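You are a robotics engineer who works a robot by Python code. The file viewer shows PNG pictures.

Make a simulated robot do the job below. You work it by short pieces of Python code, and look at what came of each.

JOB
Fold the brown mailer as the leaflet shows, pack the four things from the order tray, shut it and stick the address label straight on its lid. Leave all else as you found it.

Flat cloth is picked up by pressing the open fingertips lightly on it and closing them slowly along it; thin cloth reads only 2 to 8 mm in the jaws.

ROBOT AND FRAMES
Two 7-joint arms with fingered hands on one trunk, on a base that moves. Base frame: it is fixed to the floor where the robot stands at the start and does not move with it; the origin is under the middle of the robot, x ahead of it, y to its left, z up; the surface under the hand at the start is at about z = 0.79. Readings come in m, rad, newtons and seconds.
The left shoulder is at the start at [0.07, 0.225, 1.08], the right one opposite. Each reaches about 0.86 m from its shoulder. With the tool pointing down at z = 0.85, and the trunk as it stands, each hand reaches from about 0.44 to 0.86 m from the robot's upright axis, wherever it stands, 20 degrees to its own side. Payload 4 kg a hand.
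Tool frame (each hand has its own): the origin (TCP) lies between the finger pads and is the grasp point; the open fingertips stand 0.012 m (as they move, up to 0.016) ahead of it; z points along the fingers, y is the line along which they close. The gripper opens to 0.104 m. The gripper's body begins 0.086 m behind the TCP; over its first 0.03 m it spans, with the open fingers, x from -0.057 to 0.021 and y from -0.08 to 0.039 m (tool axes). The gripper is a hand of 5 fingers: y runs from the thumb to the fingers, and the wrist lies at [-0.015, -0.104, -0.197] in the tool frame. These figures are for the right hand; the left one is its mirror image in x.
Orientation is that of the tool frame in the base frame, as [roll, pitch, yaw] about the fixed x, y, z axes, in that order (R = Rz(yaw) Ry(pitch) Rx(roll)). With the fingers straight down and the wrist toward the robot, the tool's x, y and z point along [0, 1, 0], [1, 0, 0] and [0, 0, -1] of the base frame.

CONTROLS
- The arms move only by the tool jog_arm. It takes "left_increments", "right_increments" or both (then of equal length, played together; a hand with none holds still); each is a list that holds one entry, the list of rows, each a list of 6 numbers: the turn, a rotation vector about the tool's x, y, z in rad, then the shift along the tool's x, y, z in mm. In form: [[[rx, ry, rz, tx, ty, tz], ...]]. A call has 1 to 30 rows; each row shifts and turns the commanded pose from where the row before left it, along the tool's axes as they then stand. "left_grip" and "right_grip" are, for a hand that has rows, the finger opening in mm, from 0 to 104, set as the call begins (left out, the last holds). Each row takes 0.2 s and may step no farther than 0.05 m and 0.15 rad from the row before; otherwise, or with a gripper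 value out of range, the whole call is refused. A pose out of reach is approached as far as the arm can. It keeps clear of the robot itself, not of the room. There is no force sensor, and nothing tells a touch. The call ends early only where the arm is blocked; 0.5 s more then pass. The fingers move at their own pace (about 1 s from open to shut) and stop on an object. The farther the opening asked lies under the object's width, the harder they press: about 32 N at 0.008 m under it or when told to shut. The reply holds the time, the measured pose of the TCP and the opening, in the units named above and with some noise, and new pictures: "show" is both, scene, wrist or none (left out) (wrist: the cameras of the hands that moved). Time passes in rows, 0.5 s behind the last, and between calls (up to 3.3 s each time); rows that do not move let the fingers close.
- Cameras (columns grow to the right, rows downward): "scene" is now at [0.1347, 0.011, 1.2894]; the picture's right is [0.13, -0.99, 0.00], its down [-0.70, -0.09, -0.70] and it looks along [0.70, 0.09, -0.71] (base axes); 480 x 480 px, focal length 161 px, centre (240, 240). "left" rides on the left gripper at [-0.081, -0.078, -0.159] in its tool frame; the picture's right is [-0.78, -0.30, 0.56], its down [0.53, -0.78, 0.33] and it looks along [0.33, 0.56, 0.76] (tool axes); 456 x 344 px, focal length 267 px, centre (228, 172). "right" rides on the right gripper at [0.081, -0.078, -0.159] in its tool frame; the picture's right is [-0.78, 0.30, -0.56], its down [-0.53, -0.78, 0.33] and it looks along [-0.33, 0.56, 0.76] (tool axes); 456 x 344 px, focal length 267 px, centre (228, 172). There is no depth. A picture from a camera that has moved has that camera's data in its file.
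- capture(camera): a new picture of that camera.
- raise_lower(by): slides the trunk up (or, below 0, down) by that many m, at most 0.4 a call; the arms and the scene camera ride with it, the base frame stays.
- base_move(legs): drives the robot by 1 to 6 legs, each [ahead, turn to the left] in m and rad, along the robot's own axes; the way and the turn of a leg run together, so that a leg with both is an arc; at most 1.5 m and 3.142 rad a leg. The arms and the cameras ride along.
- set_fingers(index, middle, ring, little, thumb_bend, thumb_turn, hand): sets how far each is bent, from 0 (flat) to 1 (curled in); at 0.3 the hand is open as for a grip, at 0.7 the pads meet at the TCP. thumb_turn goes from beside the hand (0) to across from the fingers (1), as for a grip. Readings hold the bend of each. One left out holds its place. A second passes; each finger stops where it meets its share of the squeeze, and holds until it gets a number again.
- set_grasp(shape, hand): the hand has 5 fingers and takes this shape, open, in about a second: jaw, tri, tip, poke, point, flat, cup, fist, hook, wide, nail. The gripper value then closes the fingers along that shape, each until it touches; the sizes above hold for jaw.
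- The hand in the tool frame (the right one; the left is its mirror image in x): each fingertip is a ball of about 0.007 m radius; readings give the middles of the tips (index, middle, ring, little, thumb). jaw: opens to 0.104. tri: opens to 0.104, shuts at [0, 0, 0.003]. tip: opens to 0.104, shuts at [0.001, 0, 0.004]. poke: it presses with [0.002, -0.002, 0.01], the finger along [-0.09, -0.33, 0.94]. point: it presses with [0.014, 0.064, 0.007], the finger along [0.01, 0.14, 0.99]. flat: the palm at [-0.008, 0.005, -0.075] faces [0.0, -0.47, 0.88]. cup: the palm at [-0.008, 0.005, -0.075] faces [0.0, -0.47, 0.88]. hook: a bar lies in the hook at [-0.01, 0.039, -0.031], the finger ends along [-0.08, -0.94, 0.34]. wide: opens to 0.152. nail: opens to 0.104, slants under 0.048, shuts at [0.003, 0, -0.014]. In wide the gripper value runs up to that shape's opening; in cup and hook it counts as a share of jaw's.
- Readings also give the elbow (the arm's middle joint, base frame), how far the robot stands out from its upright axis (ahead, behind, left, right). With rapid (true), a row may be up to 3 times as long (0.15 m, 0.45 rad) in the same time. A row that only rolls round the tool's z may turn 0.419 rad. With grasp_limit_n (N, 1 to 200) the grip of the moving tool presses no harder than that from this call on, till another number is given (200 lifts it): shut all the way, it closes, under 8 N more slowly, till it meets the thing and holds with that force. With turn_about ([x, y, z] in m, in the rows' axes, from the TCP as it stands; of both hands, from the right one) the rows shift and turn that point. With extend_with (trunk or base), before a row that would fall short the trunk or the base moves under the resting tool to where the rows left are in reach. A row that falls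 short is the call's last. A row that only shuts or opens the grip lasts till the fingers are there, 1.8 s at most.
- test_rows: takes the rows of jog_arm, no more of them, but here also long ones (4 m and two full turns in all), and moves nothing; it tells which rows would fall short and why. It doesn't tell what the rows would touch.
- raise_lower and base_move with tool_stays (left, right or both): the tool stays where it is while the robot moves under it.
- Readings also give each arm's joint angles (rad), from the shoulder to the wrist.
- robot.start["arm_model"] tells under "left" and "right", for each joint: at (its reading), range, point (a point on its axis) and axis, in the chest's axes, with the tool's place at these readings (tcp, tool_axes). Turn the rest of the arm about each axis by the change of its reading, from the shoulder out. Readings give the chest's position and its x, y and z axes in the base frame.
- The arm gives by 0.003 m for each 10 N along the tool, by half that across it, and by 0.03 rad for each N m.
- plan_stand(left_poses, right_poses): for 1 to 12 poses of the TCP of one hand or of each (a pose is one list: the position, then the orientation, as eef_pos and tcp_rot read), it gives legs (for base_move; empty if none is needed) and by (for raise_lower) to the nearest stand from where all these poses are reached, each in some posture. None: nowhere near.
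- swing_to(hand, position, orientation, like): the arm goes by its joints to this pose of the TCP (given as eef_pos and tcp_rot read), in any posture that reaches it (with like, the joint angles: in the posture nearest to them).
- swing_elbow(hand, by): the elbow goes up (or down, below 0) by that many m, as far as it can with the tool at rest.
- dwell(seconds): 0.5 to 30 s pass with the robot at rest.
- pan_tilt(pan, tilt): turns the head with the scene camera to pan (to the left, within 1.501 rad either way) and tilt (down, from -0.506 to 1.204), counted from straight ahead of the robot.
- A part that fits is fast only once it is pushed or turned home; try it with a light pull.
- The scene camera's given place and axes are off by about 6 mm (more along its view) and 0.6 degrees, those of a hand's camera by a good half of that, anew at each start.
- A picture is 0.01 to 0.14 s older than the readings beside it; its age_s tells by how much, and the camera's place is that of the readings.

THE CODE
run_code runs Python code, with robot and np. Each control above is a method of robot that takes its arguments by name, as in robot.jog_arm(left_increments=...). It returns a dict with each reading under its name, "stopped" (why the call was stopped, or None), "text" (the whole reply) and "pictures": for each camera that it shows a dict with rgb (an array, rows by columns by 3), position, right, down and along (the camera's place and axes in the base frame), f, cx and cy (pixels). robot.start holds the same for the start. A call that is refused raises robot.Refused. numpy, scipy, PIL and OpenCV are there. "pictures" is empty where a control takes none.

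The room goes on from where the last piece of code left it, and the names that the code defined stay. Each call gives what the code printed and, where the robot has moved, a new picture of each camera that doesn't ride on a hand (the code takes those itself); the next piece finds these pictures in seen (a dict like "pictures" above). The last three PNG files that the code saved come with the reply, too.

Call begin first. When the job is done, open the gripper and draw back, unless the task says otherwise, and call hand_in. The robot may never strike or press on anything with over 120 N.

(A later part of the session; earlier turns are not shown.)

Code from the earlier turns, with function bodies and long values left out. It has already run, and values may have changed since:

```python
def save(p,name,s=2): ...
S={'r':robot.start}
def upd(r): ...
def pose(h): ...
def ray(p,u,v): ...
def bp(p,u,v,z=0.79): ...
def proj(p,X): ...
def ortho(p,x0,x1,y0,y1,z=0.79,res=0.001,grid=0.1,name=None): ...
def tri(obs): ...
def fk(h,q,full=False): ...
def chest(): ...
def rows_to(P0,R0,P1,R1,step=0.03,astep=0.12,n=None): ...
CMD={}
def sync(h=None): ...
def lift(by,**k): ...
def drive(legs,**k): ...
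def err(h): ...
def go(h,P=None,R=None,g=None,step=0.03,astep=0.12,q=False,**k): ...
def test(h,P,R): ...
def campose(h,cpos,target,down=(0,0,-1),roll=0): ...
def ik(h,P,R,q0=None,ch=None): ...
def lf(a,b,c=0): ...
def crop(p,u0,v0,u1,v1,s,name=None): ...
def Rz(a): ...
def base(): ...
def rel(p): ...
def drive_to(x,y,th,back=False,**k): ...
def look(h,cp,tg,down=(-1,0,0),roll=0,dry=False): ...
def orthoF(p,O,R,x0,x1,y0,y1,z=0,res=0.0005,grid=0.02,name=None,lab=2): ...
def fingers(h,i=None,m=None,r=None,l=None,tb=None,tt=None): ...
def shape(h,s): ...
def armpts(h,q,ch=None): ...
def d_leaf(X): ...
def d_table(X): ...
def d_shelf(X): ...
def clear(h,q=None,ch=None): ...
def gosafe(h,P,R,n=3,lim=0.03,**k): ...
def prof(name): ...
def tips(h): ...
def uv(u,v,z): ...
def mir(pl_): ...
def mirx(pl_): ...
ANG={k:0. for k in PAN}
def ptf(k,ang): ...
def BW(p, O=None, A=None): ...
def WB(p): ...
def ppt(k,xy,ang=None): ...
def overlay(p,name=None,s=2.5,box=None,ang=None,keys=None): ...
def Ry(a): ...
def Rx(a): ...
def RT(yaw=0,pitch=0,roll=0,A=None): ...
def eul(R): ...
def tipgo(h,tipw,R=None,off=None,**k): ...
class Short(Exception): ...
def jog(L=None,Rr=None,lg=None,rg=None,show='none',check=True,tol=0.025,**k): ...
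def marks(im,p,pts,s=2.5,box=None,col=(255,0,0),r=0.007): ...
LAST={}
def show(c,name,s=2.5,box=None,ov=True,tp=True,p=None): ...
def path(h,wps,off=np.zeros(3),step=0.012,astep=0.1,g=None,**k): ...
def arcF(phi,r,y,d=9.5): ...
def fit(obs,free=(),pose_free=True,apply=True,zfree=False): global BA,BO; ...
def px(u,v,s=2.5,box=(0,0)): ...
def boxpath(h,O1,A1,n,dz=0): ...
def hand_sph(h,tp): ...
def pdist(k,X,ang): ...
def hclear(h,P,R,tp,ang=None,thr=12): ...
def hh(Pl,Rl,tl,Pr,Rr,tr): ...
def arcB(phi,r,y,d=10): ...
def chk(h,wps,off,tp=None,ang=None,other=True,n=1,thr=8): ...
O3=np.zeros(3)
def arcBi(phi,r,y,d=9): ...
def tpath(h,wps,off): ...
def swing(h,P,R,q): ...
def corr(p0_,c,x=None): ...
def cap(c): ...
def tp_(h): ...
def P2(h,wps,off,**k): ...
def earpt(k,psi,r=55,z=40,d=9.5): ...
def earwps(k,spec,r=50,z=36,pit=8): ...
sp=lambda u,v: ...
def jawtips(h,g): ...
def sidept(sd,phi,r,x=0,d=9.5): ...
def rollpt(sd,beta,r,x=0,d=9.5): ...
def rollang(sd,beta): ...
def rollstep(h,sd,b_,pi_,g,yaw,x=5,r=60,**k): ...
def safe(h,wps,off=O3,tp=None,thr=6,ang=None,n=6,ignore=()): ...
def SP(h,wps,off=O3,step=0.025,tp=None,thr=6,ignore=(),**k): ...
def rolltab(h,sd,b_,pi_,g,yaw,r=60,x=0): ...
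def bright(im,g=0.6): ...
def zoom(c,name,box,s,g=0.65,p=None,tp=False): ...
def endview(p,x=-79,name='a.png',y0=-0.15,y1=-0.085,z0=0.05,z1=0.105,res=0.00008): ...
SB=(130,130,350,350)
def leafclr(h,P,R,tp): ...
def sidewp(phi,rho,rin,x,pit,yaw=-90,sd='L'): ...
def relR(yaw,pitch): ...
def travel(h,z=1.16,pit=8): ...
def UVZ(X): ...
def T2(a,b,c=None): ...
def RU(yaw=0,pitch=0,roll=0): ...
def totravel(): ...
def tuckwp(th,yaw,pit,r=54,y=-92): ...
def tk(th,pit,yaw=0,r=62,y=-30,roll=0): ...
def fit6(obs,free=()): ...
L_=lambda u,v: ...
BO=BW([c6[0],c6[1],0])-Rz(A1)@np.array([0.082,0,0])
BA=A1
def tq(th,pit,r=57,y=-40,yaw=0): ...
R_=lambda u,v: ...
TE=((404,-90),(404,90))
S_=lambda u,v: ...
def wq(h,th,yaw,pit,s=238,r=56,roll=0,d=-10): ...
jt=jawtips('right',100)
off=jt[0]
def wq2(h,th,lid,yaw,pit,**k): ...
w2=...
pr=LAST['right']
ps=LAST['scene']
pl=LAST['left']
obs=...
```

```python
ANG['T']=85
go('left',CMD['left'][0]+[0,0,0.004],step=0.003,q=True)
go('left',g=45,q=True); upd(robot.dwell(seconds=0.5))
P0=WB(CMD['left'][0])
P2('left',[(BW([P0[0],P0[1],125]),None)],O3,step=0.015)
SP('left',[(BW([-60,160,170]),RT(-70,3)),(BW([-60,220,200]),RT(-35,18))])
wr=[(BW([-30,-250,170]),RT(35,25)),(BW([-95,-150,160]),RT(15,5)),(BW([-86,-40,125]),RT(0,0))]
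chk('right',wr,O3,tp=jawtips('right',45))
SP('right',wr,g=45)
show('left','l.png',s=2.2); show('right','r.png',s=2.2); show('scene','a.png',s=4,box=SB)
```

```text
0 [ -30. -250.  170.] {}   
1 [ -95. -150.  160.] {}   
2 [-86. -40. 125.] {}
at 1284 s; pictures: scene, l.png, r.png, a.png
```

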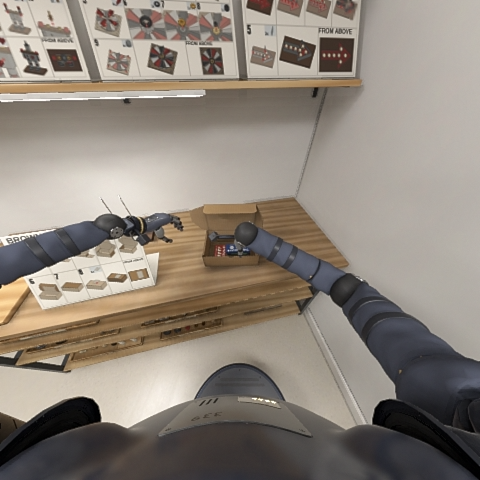

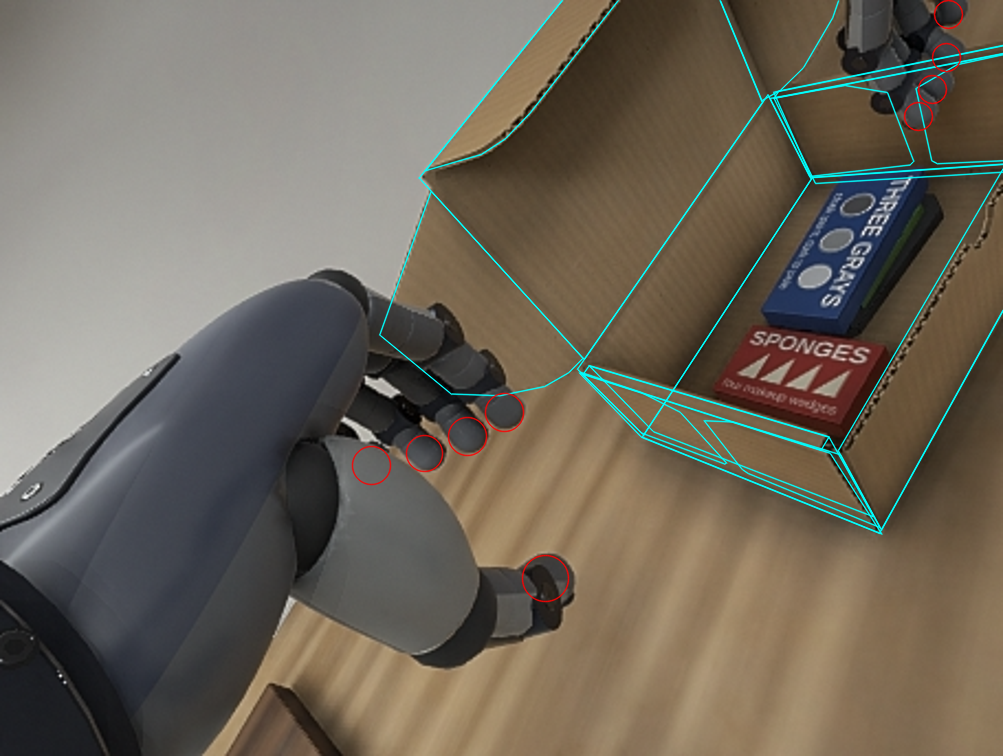

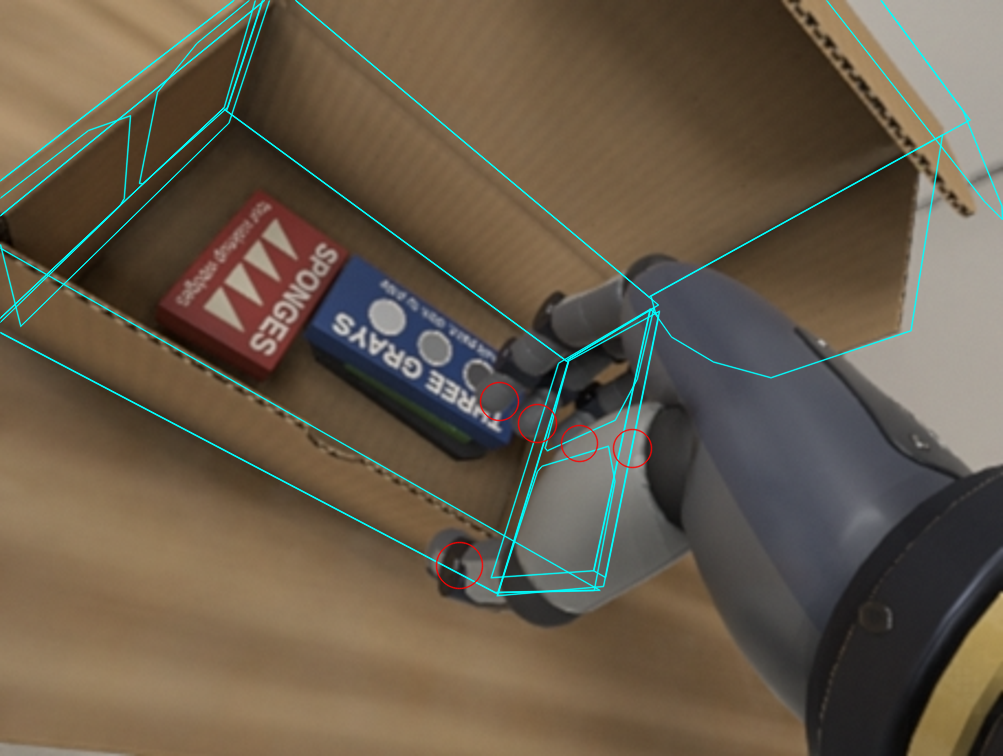

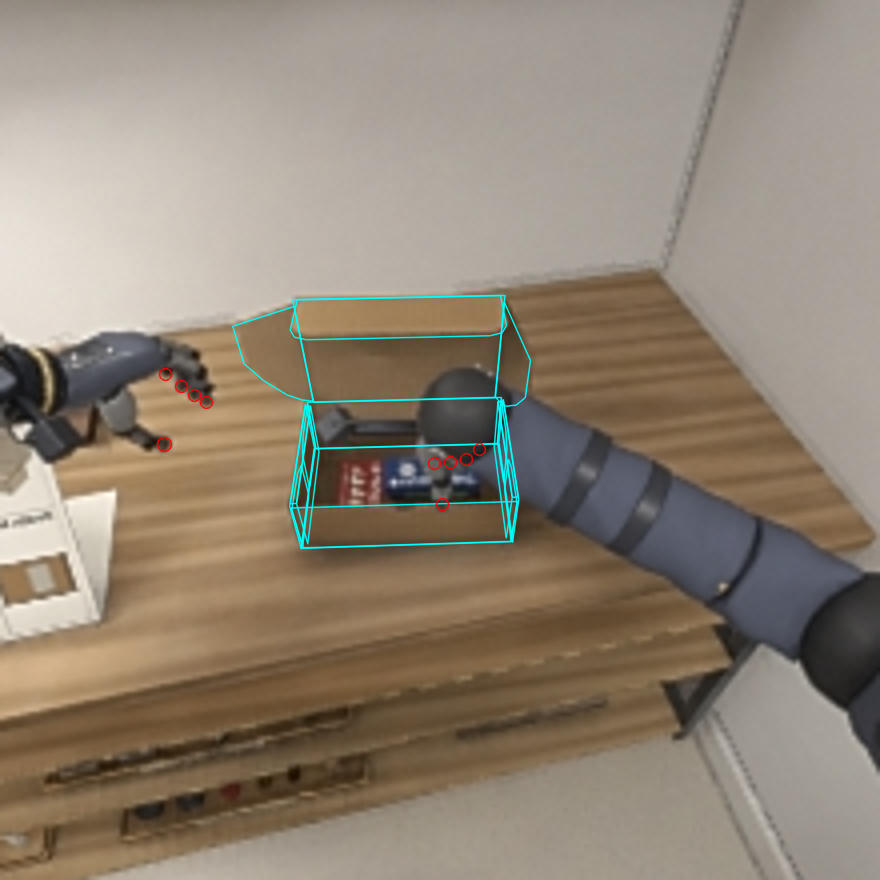

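```python
P2('right',[(BW([-86,-40,52]),RT(0,0))],O3,step=0.012)
go('right',g=0,grasp_limit_n=30); upd(robot.dwell(seconds=0.6))
go('right',CMD['right'][0]-[0,0,0.005],step=0.003)
print(WB(tips('right')).round(1))
jl=jawtips('left',100); offl=jl[0]
K=dict(s=245,r=57)
wL=[wq2('left',-24,4,25,0,roll=-22,**K),wq2('left',0,4,25,0,roll=-22,**K),wq2('left',15,8,28,5,roll=-20,**K),wq2('left',30,12,34,15,roll=-15,**K),wq2('left',45,13,42,26,roll=-8,s=245,r=54),
    wq2('left',58,10,44,28,s=246,r=52,roll=-6),wq2('left',72,7,47,34,s=246,r=52),wq2('left',85,5,50,40,s=246,r=52),wq2('left',96,4,50,44,s=246,r=52),wq2('left',106,3,50,46,s=246,r=52),wq2('left',116,3,50,48,s=246,r=52)]
appl=[(BW([50,255,250]),RT(-28,12,-12)),(BW([120,232,200]),RT(-25,0,-22)),(BW([120,195,170]),RT(-25,0,-22))]
chk('left',appl+wL,offl,tp=jl,thr=8); print(tpath('left',appl+wL,offl))
q=None
for w_ in appl+wL:
    P=w_[0]-w_[1]@offl; q,a,b=ik('left',P,w_[1],q); print(q.round(2),clear('left',q)['leaf'],leafclr('left',P,w_[1],jl))
```

```text
right at [ 0.6684 -0.48    0.8434] err [ 1.3  0.1 -1.6] [-0.  -0.2  0. ] w 0.0001
right at [ 0.6689 -0.4796  0.844 ] err [1.8 0.5 4. ] [ 0.  -0.4  0.2] w 0.0001
[[-80.  -33.6  47.5]
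 [-80.2 -50.5  48. ]
 [-79.8 -67.3  50.8]
 [-82.1 -82.8  63.3]
 [-92.7 -39.7  47.3]]
0 [ 50. 255. 250.] {}  ('leaf', (0.021, 'hand')) 
1 [120. 232. 200.] {}   
2 [120. 195. 170.] {}  ('leaf', (0.035, 'fore')) 
3 [117. 166. 163.] {}  ('leaf', (0.037, 'fore')) 
4 [ 95. 175. 163.] {'WL': (-5, 'idx')}  ('leaf', (0.031, 'fore')) 
5 [ 74. 176. 162.] {'WL': (-1, 'idx')}  ('leaf', (0.019, 'fore')) 
6 [ 54. 172. 159.] {'WL': (0, 'idx')}  ('leaf', (0.014, 'hand')) 
7 [ 42. 163. 156.] {'WL': (0, 'idx')}  ('leaf', (0.009, 'hand')) 
8 [ 38. 154. 159.] {'WL': (0, 'idx')}  ('leaf', (0.014, 'hand')) 
9 [ 35. 144. 160.] {'WL': (0, 'idx')}  ('leaf', (0.016, 'hand')) 
10 [ 33. 132. 162.] {'WL': (0, 'idx')}  ('leaf', (0.001, 'fore')) 
11 [ 32. 123. 163.] {'WL': (0, 'idx')}  ('leaf', (-0.001, 'fore')) 
12 [ 34. 113. 164.] {'WL': (0, 'idx')}  ('leaf', (0.001, 'fore')) 
13 [ 35. 104. 164.] {'WL': (0, 'idx')}  ('leaf', (0.004, 'fore')) 
every row is in reach
[ 1.34  1.05 -1.36  1.35  1.84 -0.75 -0.24] (0.021, 'hand') (0.04, 'thumb')
[ 1.39  0.55 -1.29  0.48  1.99 -1.12 -0.53] (0.058, 'hand') (0.06, 'wrist')
[ 1.33  0.53 -1.31  0.56  1.97 -1.03 -0.46] (0.035, 'fore') (0.046, 'wrist')
[ 1.32  0.53 -1.33  0.66  1.94 -0.97 -0.37] (0.037, 'fore') (0.049, 'wrist')
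[ 1.3   0.65 -1.35  0.86  1.92 -0.92 -0.29] (0.031, 'fore') (0.035, 'wrist')
[ 1.24  0.77 -1.35  1.07  1.89 -0.8  -0.27] (0.019, 'fore') (0.019, 'wrist')
[ 1.12  0.88 -1.29  1.26  1.9  -0.6  -0.4 ] (0.014, 'hand') (0.014, 'wrist')
[ 0.9   0.88 -1.08  1.3   2.04 -0.51 -0.82] (0.009, 'hand') (0.01, 'wrist')
[ 0.87  0.87 -1.04  1.32  2.06 -0.5  -0.9 ] (0.014, 'hand') (0.014, 'wrist')
[ 0.74  0.83 -0.89  1.32  2.13 -0.49 -1.18] (0.016, 'hand') (0.016, 'wrist')
[ 0.66  0.73 -0.73  1.23  2.25 -0.59 -1.41] (0.001, 'fore') (0.001, 'wrist')
[ 0.61  0.68 -0.66  1.21  2.3  -0.6  -1.51] (-0.001, 'fore') (-0.001, 'wrist')
[ 0.59  0.64 -0.63  1.2   2.31 -0.61 -1.56] (0.001, 'fore') (0.001, 'wrist')
[ 0.58  0.6  -0.6   1.18  2.33 -0.62 -1.61] (0.004, 'fore') (0.004, 'wrist')
at 1289 s; pictures: scene
```

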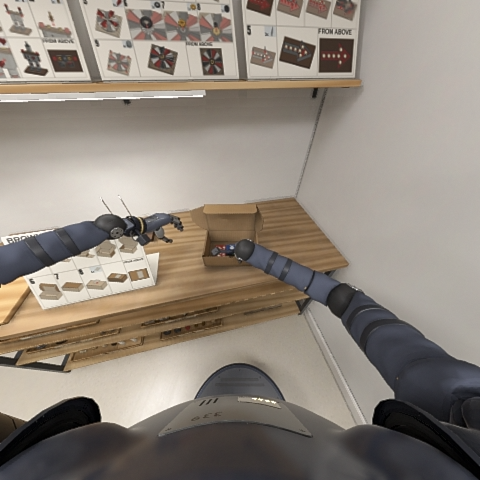

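```python
jl=jawtips('left',80); offl=jl[0]
K=dict(s=250,r=57)
wL=[wq2('left',-24,4,8,0,roll=-15,**K),wq2('left',0,4,8,0,roll=-15,**K),wq2('left',15,8,10,3,roll=-14,**K),wq2('left',30,12,13,10,roll=-12,**K),wq2('left',45,13,18,18,roll=-10,s=250,r=54),
    wq2('left',58,10,22,24,s=250,r=53,roll=-9),wq2('left',72,7,25,30,s=250,r=53,roll=-7),wq2('left',85,5,27,35,s=250,r=53,roll=-6),wq2('left',96,4,28,39,s=250,r=53,roll=-6),wq2('left',106,3,29,42,s=250,r=53,roll=-6),wq2('left',118,3,30,44,s=250,r=53,roll=-6)]
appl=[(BW([30,225,265]),RT(-15,10,-6)),(BW([120,215,245]),RT(-8,0,-12)),(BW([120,190,180]),RT(-8,0,-15))]
chk('left',appl+wL,offl,tp=jl,thr=8); print(tpath('left',appl+wL,offl))
q=None
for w_ in appl+wL:
    P=w_[0]-w_[1]@offl; q,a,b=ik('left',P,w_[1],q); print(q.round(2),clear('left',q)['leaf'],leafclr('left',P,w_[1],jl),hh(P,w_[1],jl,*pose('right'),tp_('right')))
```

```text
0 [ 30. 225. 265.] {}   
1 [120. 215. 245.] {}   
2 [120. 190. 180.] {}   
3 [117. 166. 168.] {}   
4 [ 95. 175. 168.] {'WL': (0, 'idx')}   
5 [ 74. 176. 167.] {'WL': (0, 'idx')}   
6 [ 54. 172. 164.] {'WL': (0, 'idx')}   
7 [ 41. 163. 161.] {'WL': (0, 'idx')}   
8 [ 37. 155. 162.] {'WL': (0, 'idx')}   
9 [ 33. 144. 164.] {'WL': (0, 'idx')}   
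10 [ 32. 133. 166.] {'WL': (0, 'idx')}   
11 [ 31. 122. 167.] {'WL': (0, 'idx')}   
12 [ 33. 113. 168.] {'WL': (0, 'idx')}   
13 [ 35. 102. 168.] {'WL': (0, 'idx')}   
every row is in reach
[ 1.5   1.06 -1.52  1.66  1.25 -0.78  0.54] (0.072, 'hand') (0.089, 'palm') (201, 'cam', 'cam')
[ 1.49  0.7  -1.44  1.05  1.5  -0.93  0.3 ] (0.106, 'hand') (0.11, 'palm') (240, 'thumb', 'cam')
[ 1.37  0.66 -1.45  1.02  1.5  -0.8   0.31] (0.075, 'fore') (0.08, 'wrist') (196, 'cam', 'cam')
[ 1.36  0.63 -1.47  1.04  1.45 -0.78  0.39] (0.082, 'fore') (0.09, 'wrist') (175, 'cam', 'cam')
[ 1.36  0.72 -1.48  1.18  1.41 -0.77  0.47] (0.079, 'fore') (0.081, 'wrist') (165, 'cam', 'cam')
[ 1.33  0.8  -1.5   1.34  1.31 -0.72  0.55] (0.077, 'hand') (0.078, 'wrist') (144, 'cam', 'cam')
[ 1.26  0.89 -1.47  1.51  1.06 -0.61  0.72] (0.08, 'hand') (0.083, 'wrist') (111, 'cam', 'cam')
[ 1.14  0.93 -1.41  1.6   0.82 -0.49  0.81] (0.082, 'hand') (0.087, 'wrist') (88, 'cam', 'cam')
[ 1.04  0.94 -1.34  1.62  0.67 -0.38  0.85] (0.082, 'hand') (0.086, 'wrist') (80, 'cam', 'cam')
[ 0.89  0.93 -1.2   1.63  0.48 -0.31  0.88] (0.085, 'hand') (0.088, 'wrist') (70, 'cam', 'cam')
[ 0.76  0.89 -1.07  1.62  0.34 -0.24  0.89] (0.089, 'hand') (0.09, 'wrist') (63, 'cam', 'cam')
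[ 0.66  0.83 -0.95  1.6   0.25 -0.19  0.89] (0.092, 'hand') (0.092, 'wrist') (56, 'cam', 'cam')
[ 0.6   0.78 -0.88  1.57  0.19 -0.14  0.87] (0.092, 'fore') (0.092, 'wrist') (51, 'cam', 'cam')
[ 0.58  0.74 -0.85  1.54  0.17 -0.1   0.85] (0.093, 'fore') (0.093, 'wrist') (44, 'cam', 'cam')
at 1289 s; pictures: scene
```

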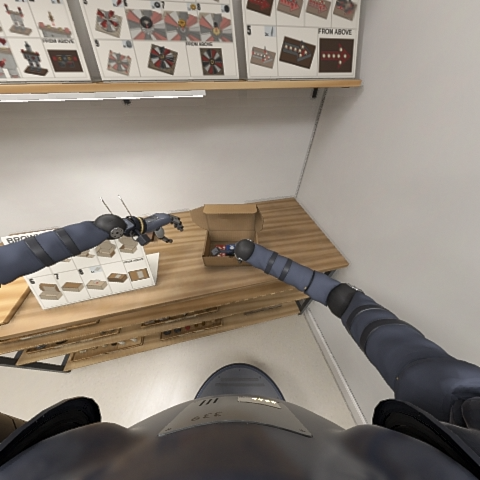

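```python
SP('left',appl,offl,g=80,tp=jl)
print(clear('left')['leaf'])
P2('left',wL[:5],offl,step=0.008,astep=0.07)
ANG['WL']=45; ANG['lid']=13
print(WB(tips('left')).round(1),err('right'),err('left'),clear('left')['leaf'])
show('left','l.png',s=2.2); show('right','r.png',s=2.2); show('scene','a.png',s=4,box=SB)
```

```text
(0.074, 'fore')
[[ 41.8 161.9 158.5]
 [ 48.4 177.9 156.3]
 [ 52.5 194.1 156.3]
 [ 54.3 211.5 167.2]
 [-43.2 189.8 129.2]] (array([1.9, 0.6, 3.8]), array([ 0.1, -0.4,  0.2])) (array([ 1.3, -1.3, -1.9]), array([-0.2, -0.2,  0.2])) (0.083, 'hand')
at 1296 s; pictures: scene, l.png, r.png, a.png
```

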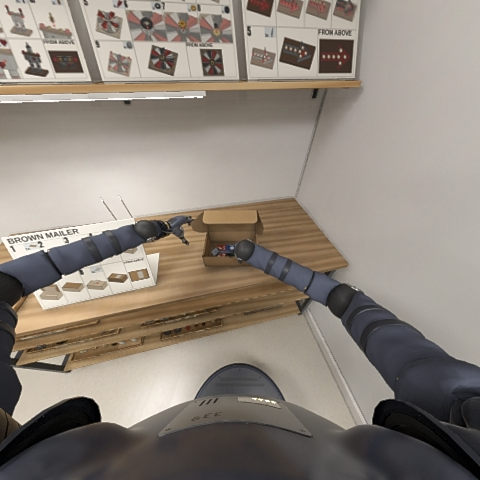

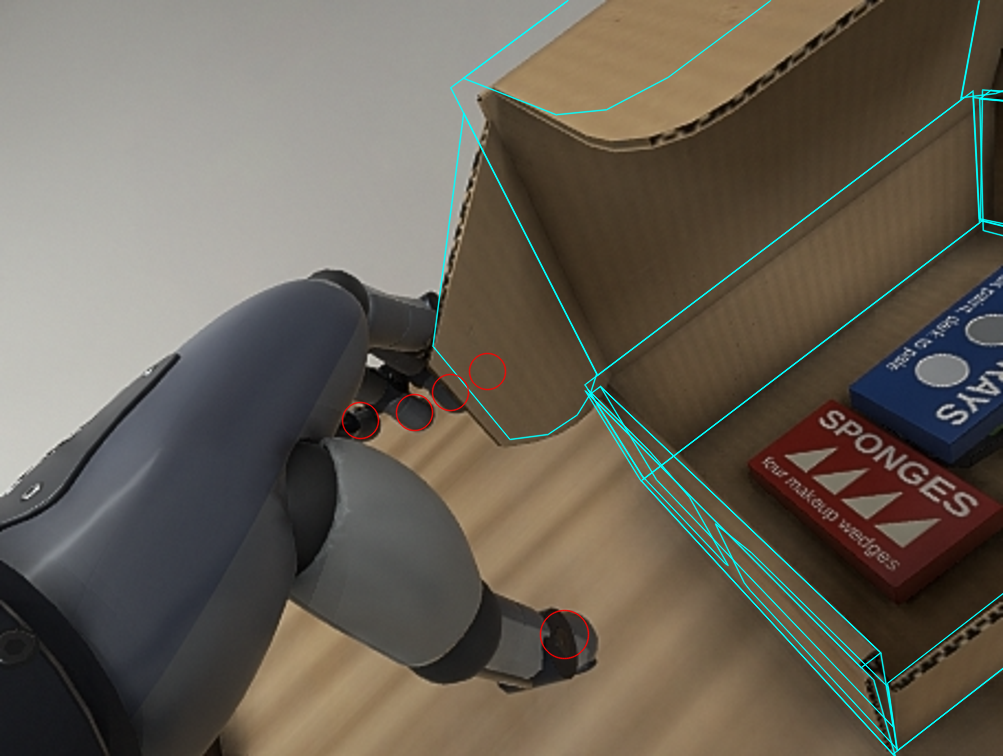

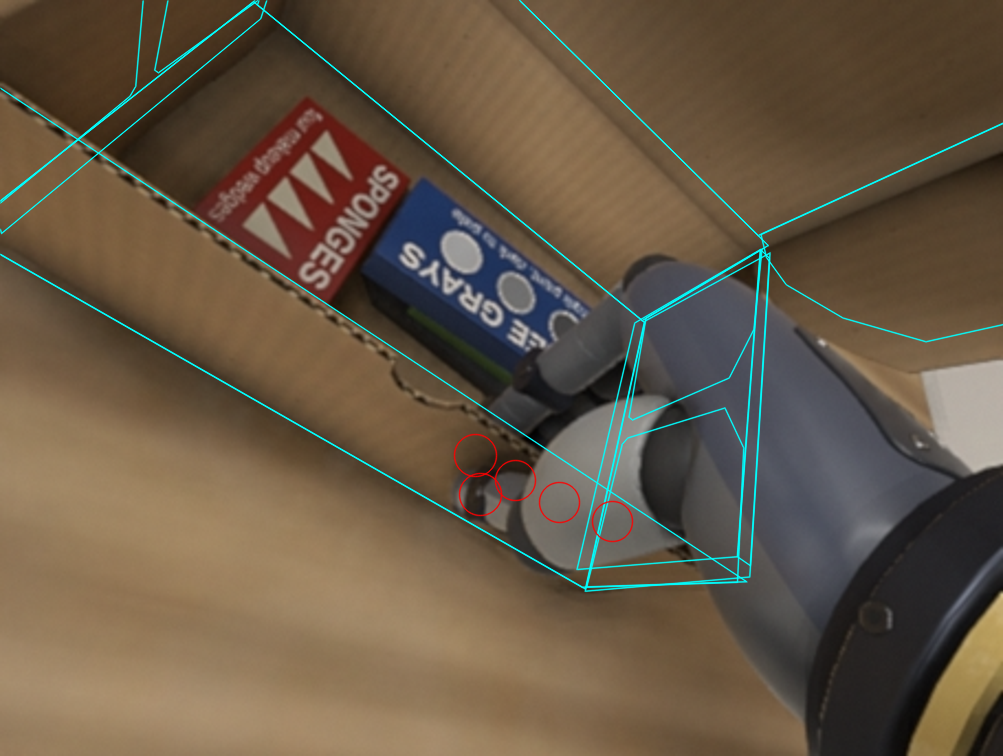

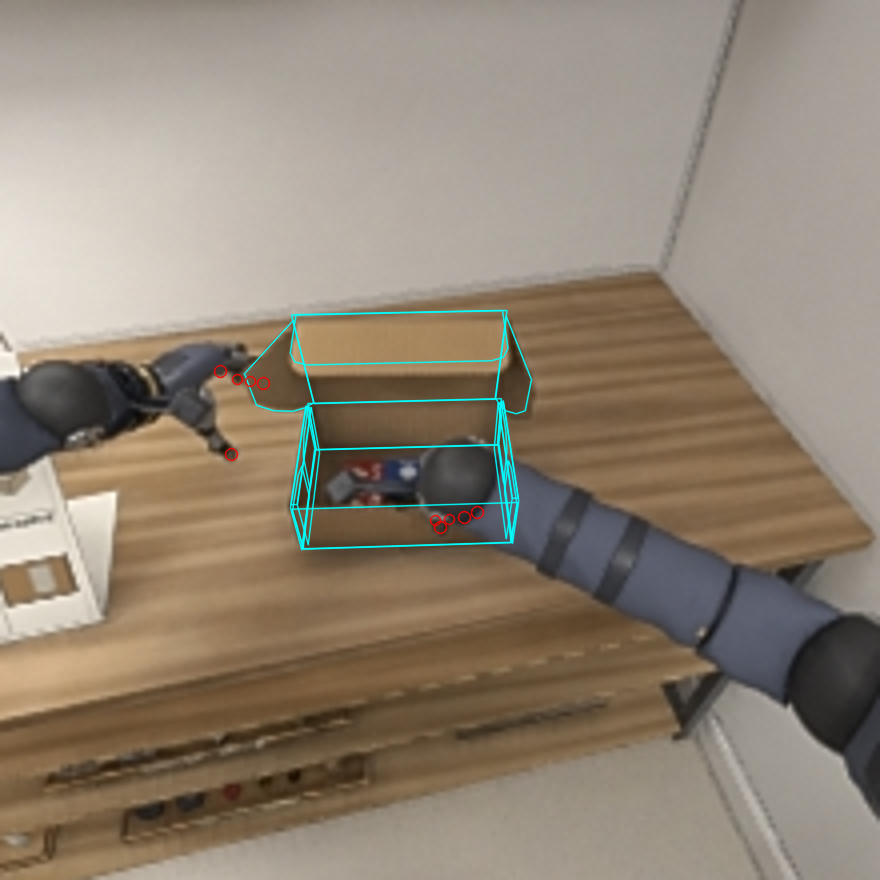

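```python
P2('left',wL[5:9],offl,step=0.006,astep=0.06)
print(clear('left')['leaf'],S['r']['left_joint angles'])
P2('left',wL[9:],offl,step=0.006,astep=0.06)
ANG['WL']=112; ANG['lid']=5
print(WB(tips('left')).round(1),err('right'),err('left'),clear('left')['leaf'])
show('left','l.png',s=2.2); show('right','r.png',s=2.2); show('scene','a.png',s=4,box=SB)
```

```text
(0.092, 'hand') [0.684, 0.834, -0.995, 1.585, 0.15, -0.182, 1.0]
[[ 35.9 101.6 164.6]
 [ 45.3 116.7 162.6]
 [ 51.4 131.9 163.9]
 [ 51.7 150.6 172.1]
 [-23.9 134.7  98.3]] (array([1.5, 1.3, 2.3]), array([-0. , -0.3,  0.1])) (array([ 0.7,  0.2, -3.6]), array([-0.3,  0.1, -0. ])) (0.092, 'fore')
at 1300 s; pictures: scene, l.png, r.png, a.png
```

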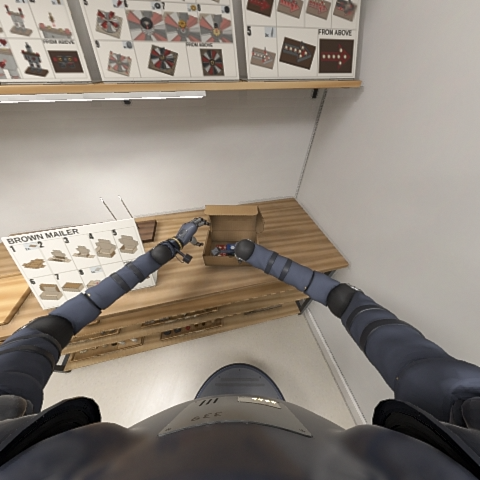

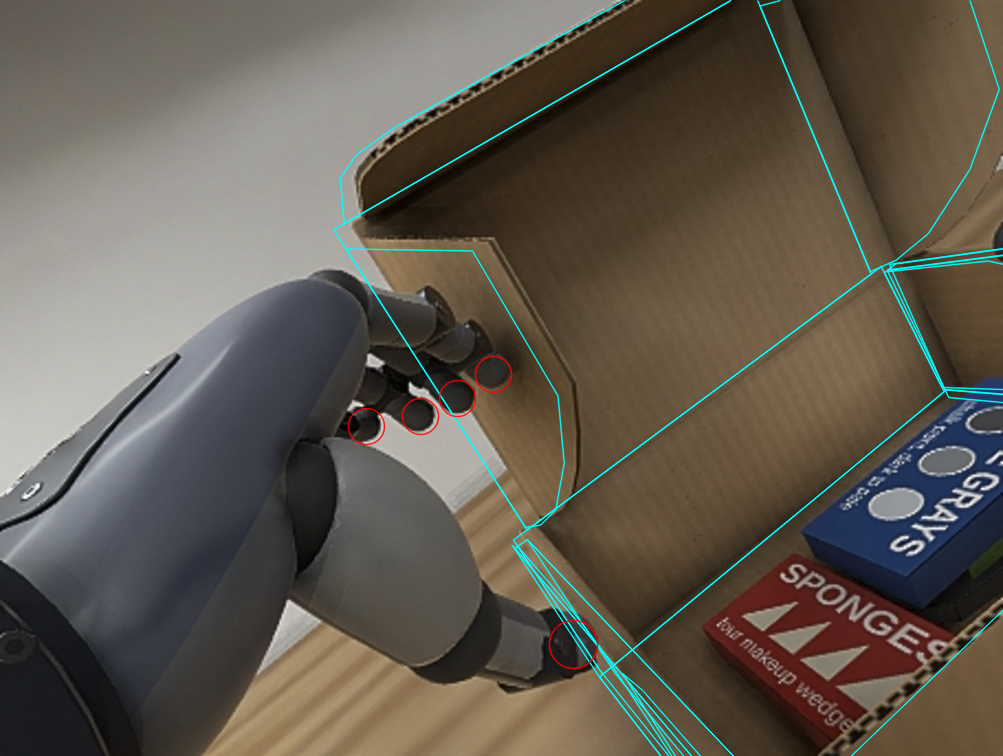

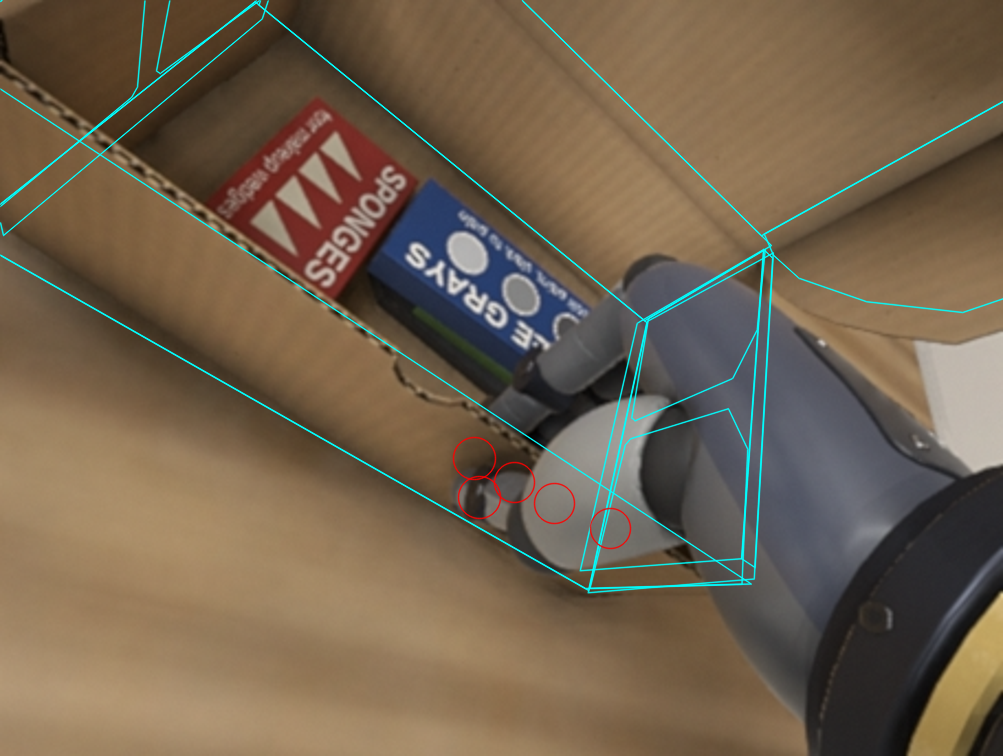

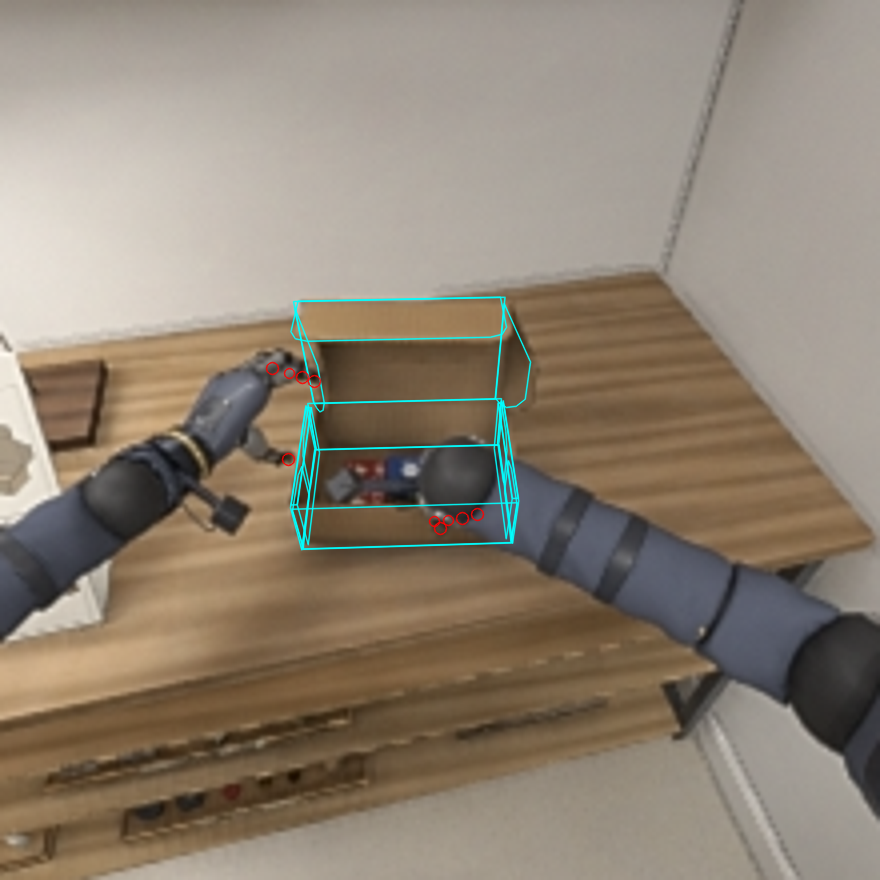

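```python
P2('left',[wq2('left',124,3,30,44,s=250,r=53,roll=-6)],offl,step=0.004)
P2('left',[wq2('left',105,4,29,42,s=250,r=53,roll=-6),wq2('left',85,5,27,36,s=250,r=53,roll=-6),wq2('left',62,5,24,30,s=250,r=55,roll=-6),wq2('left',50,5,22,26,s=255,r=75,roll=-4)],offl,step=0.01)
ANG['WL']=74; ANG['lid']=6
print(clear('left')['leaf'])
show('left','l.png',s=2.2); show('right','r.png',s=2.2); show('scene','a.png',s=4,box=SB)
```

```text
(0.076, 'hand')
at 1303 s; pictures: scene, l.png, r.png, a.png
```

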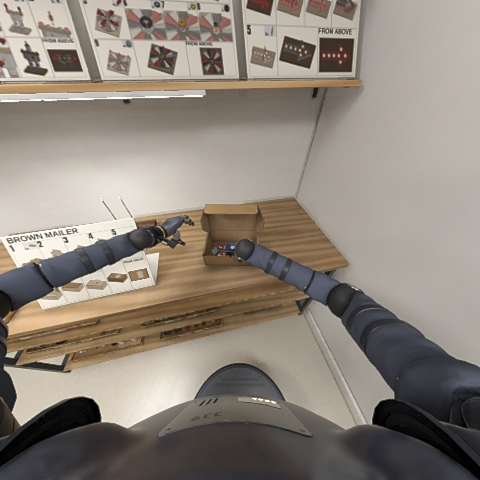

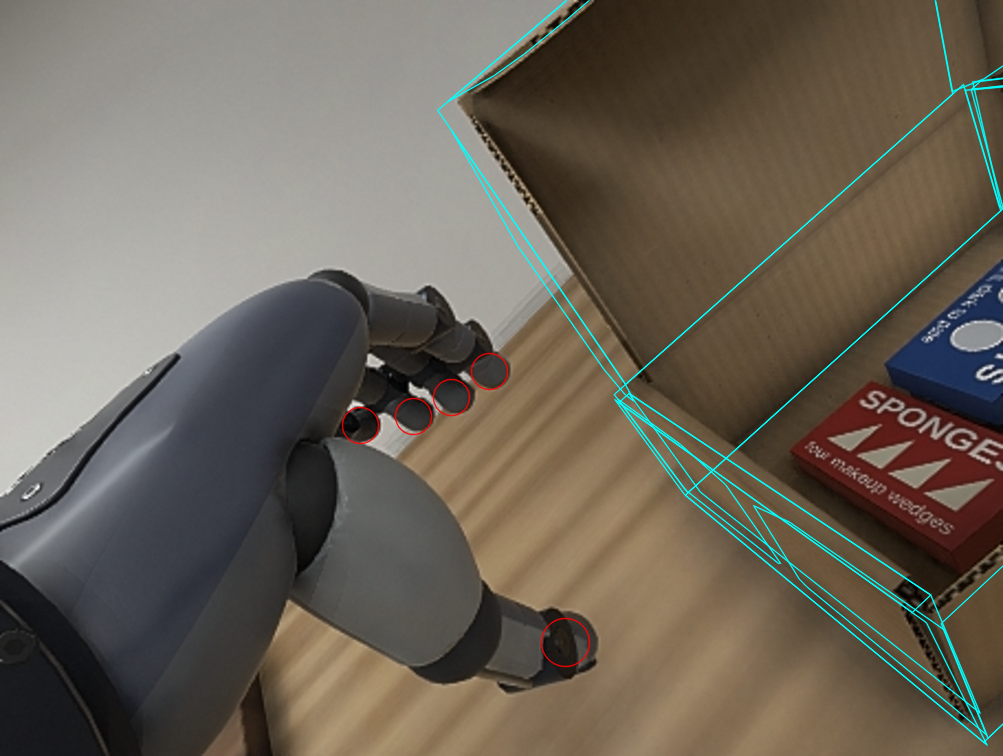

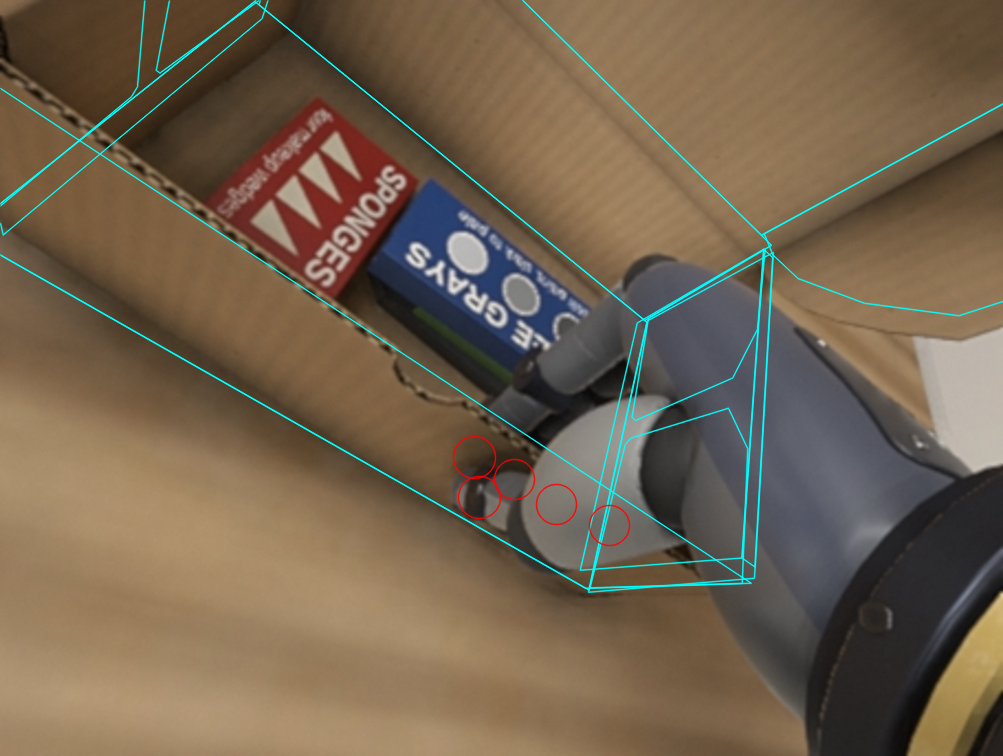

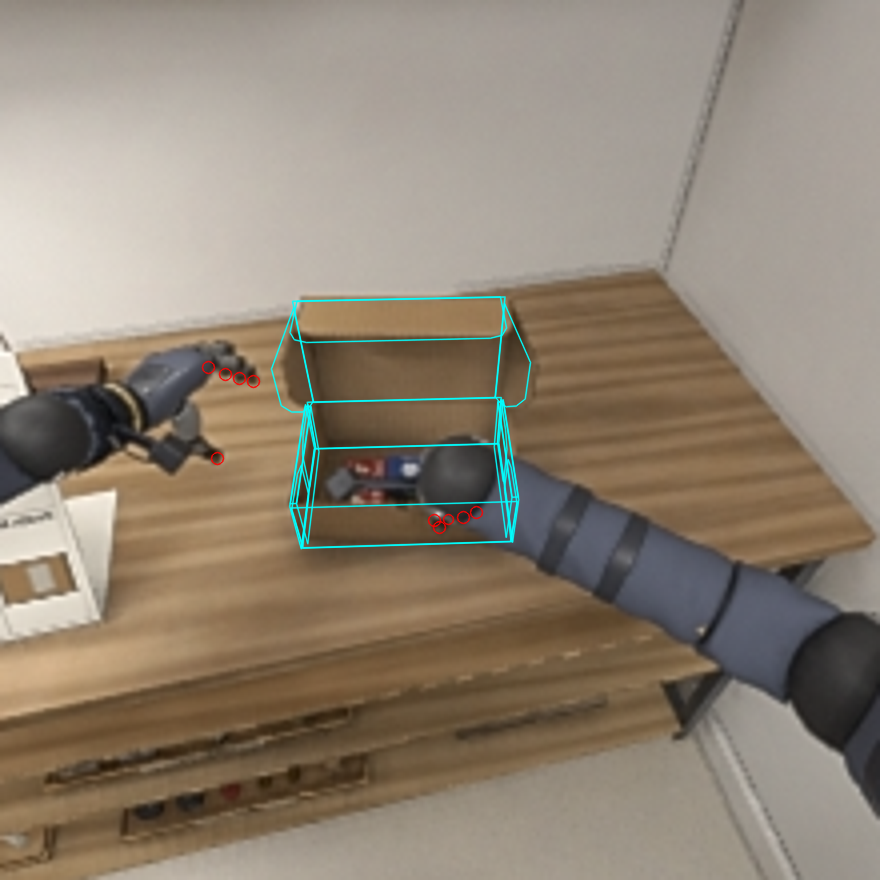

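```python
go('right',CMD['right'][0]+[0,0,0.005],step=0.003,q=True)
go('right',g=45,q=True); upd(robot.dwell(seconds=0.5))
P0=WB(CMD['right'][0])
P2('right',[(BW([P0[0],P0[1],120]),None)],O3,step=0.015)
SP('right',[(BW([-130,-60,170]),RT(5,5)),(BW([-110,-130,230]),RT(10,10))])
SP('left',[(BW([-50,215,190]),RT(-35,18))],g=40)
show('left','l.png',s=2.2); show('right','r.png',s=2.2); show('scene','a.png',s=4,box=SB)
```

```text
at 1311 s; pictures: scene, l.png, r.png, a.png
```

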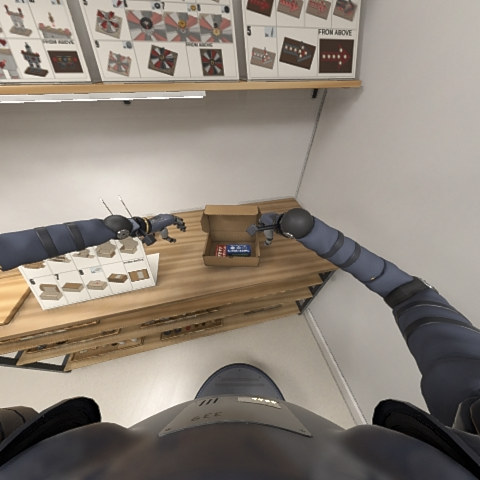

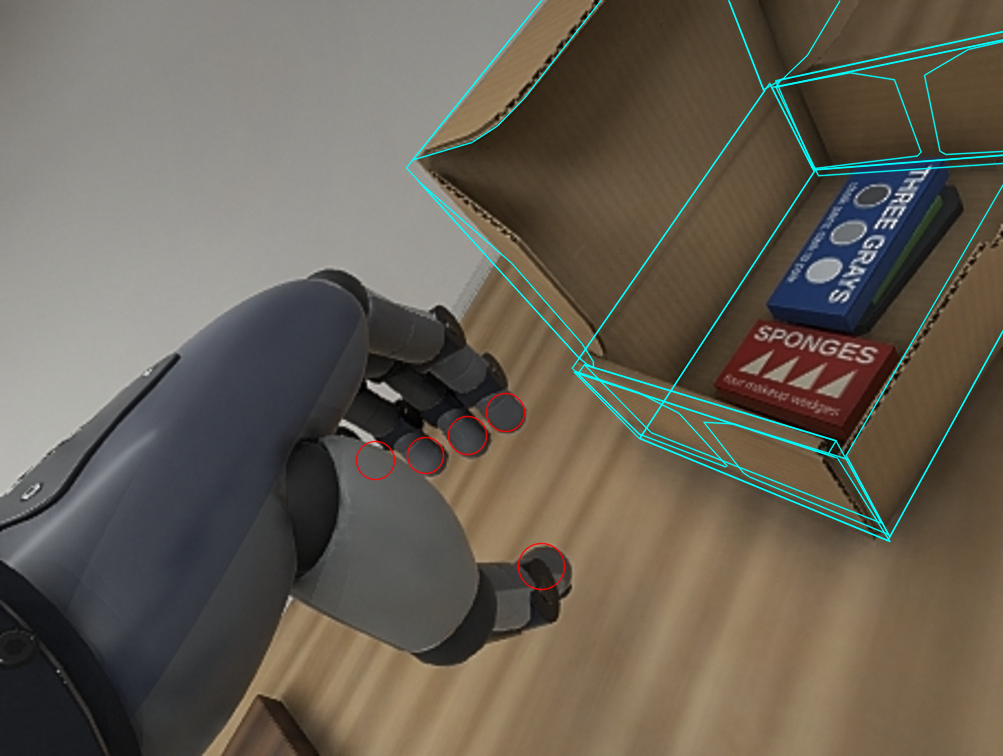

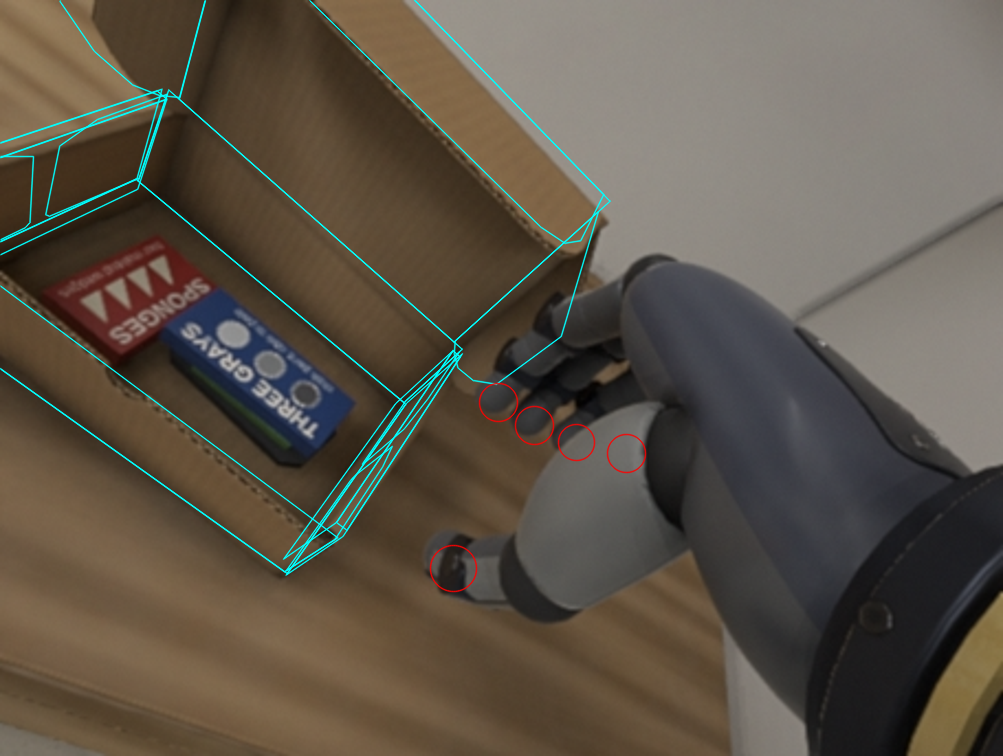

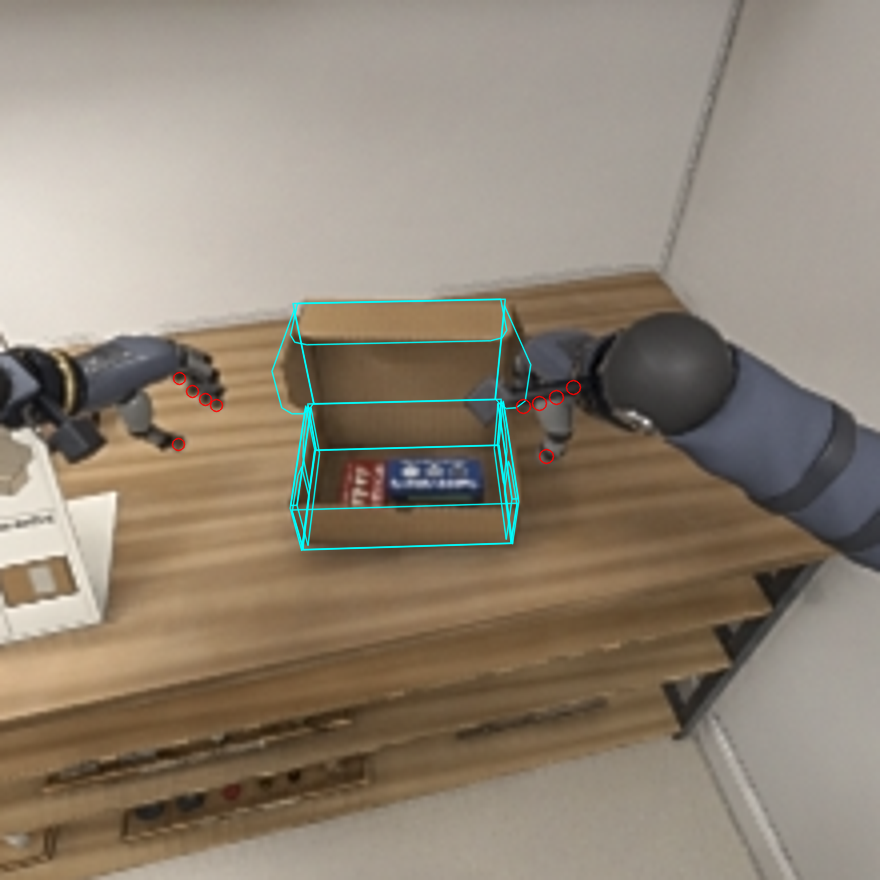

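```python
pr=LAST['right']; ps=LAST['scene']; pl=LAST['left']
zoom('left','l.png',(170,0,456,260),3.6,p=pl)
zoom('right','r.png',(0,0,300,280),3.4,p=pr)
zoom('scene','a.png',(185,190,285,280),9,p=ps)
```

```text
at 1311 s; pictures: l.png, r.png, a.png
```

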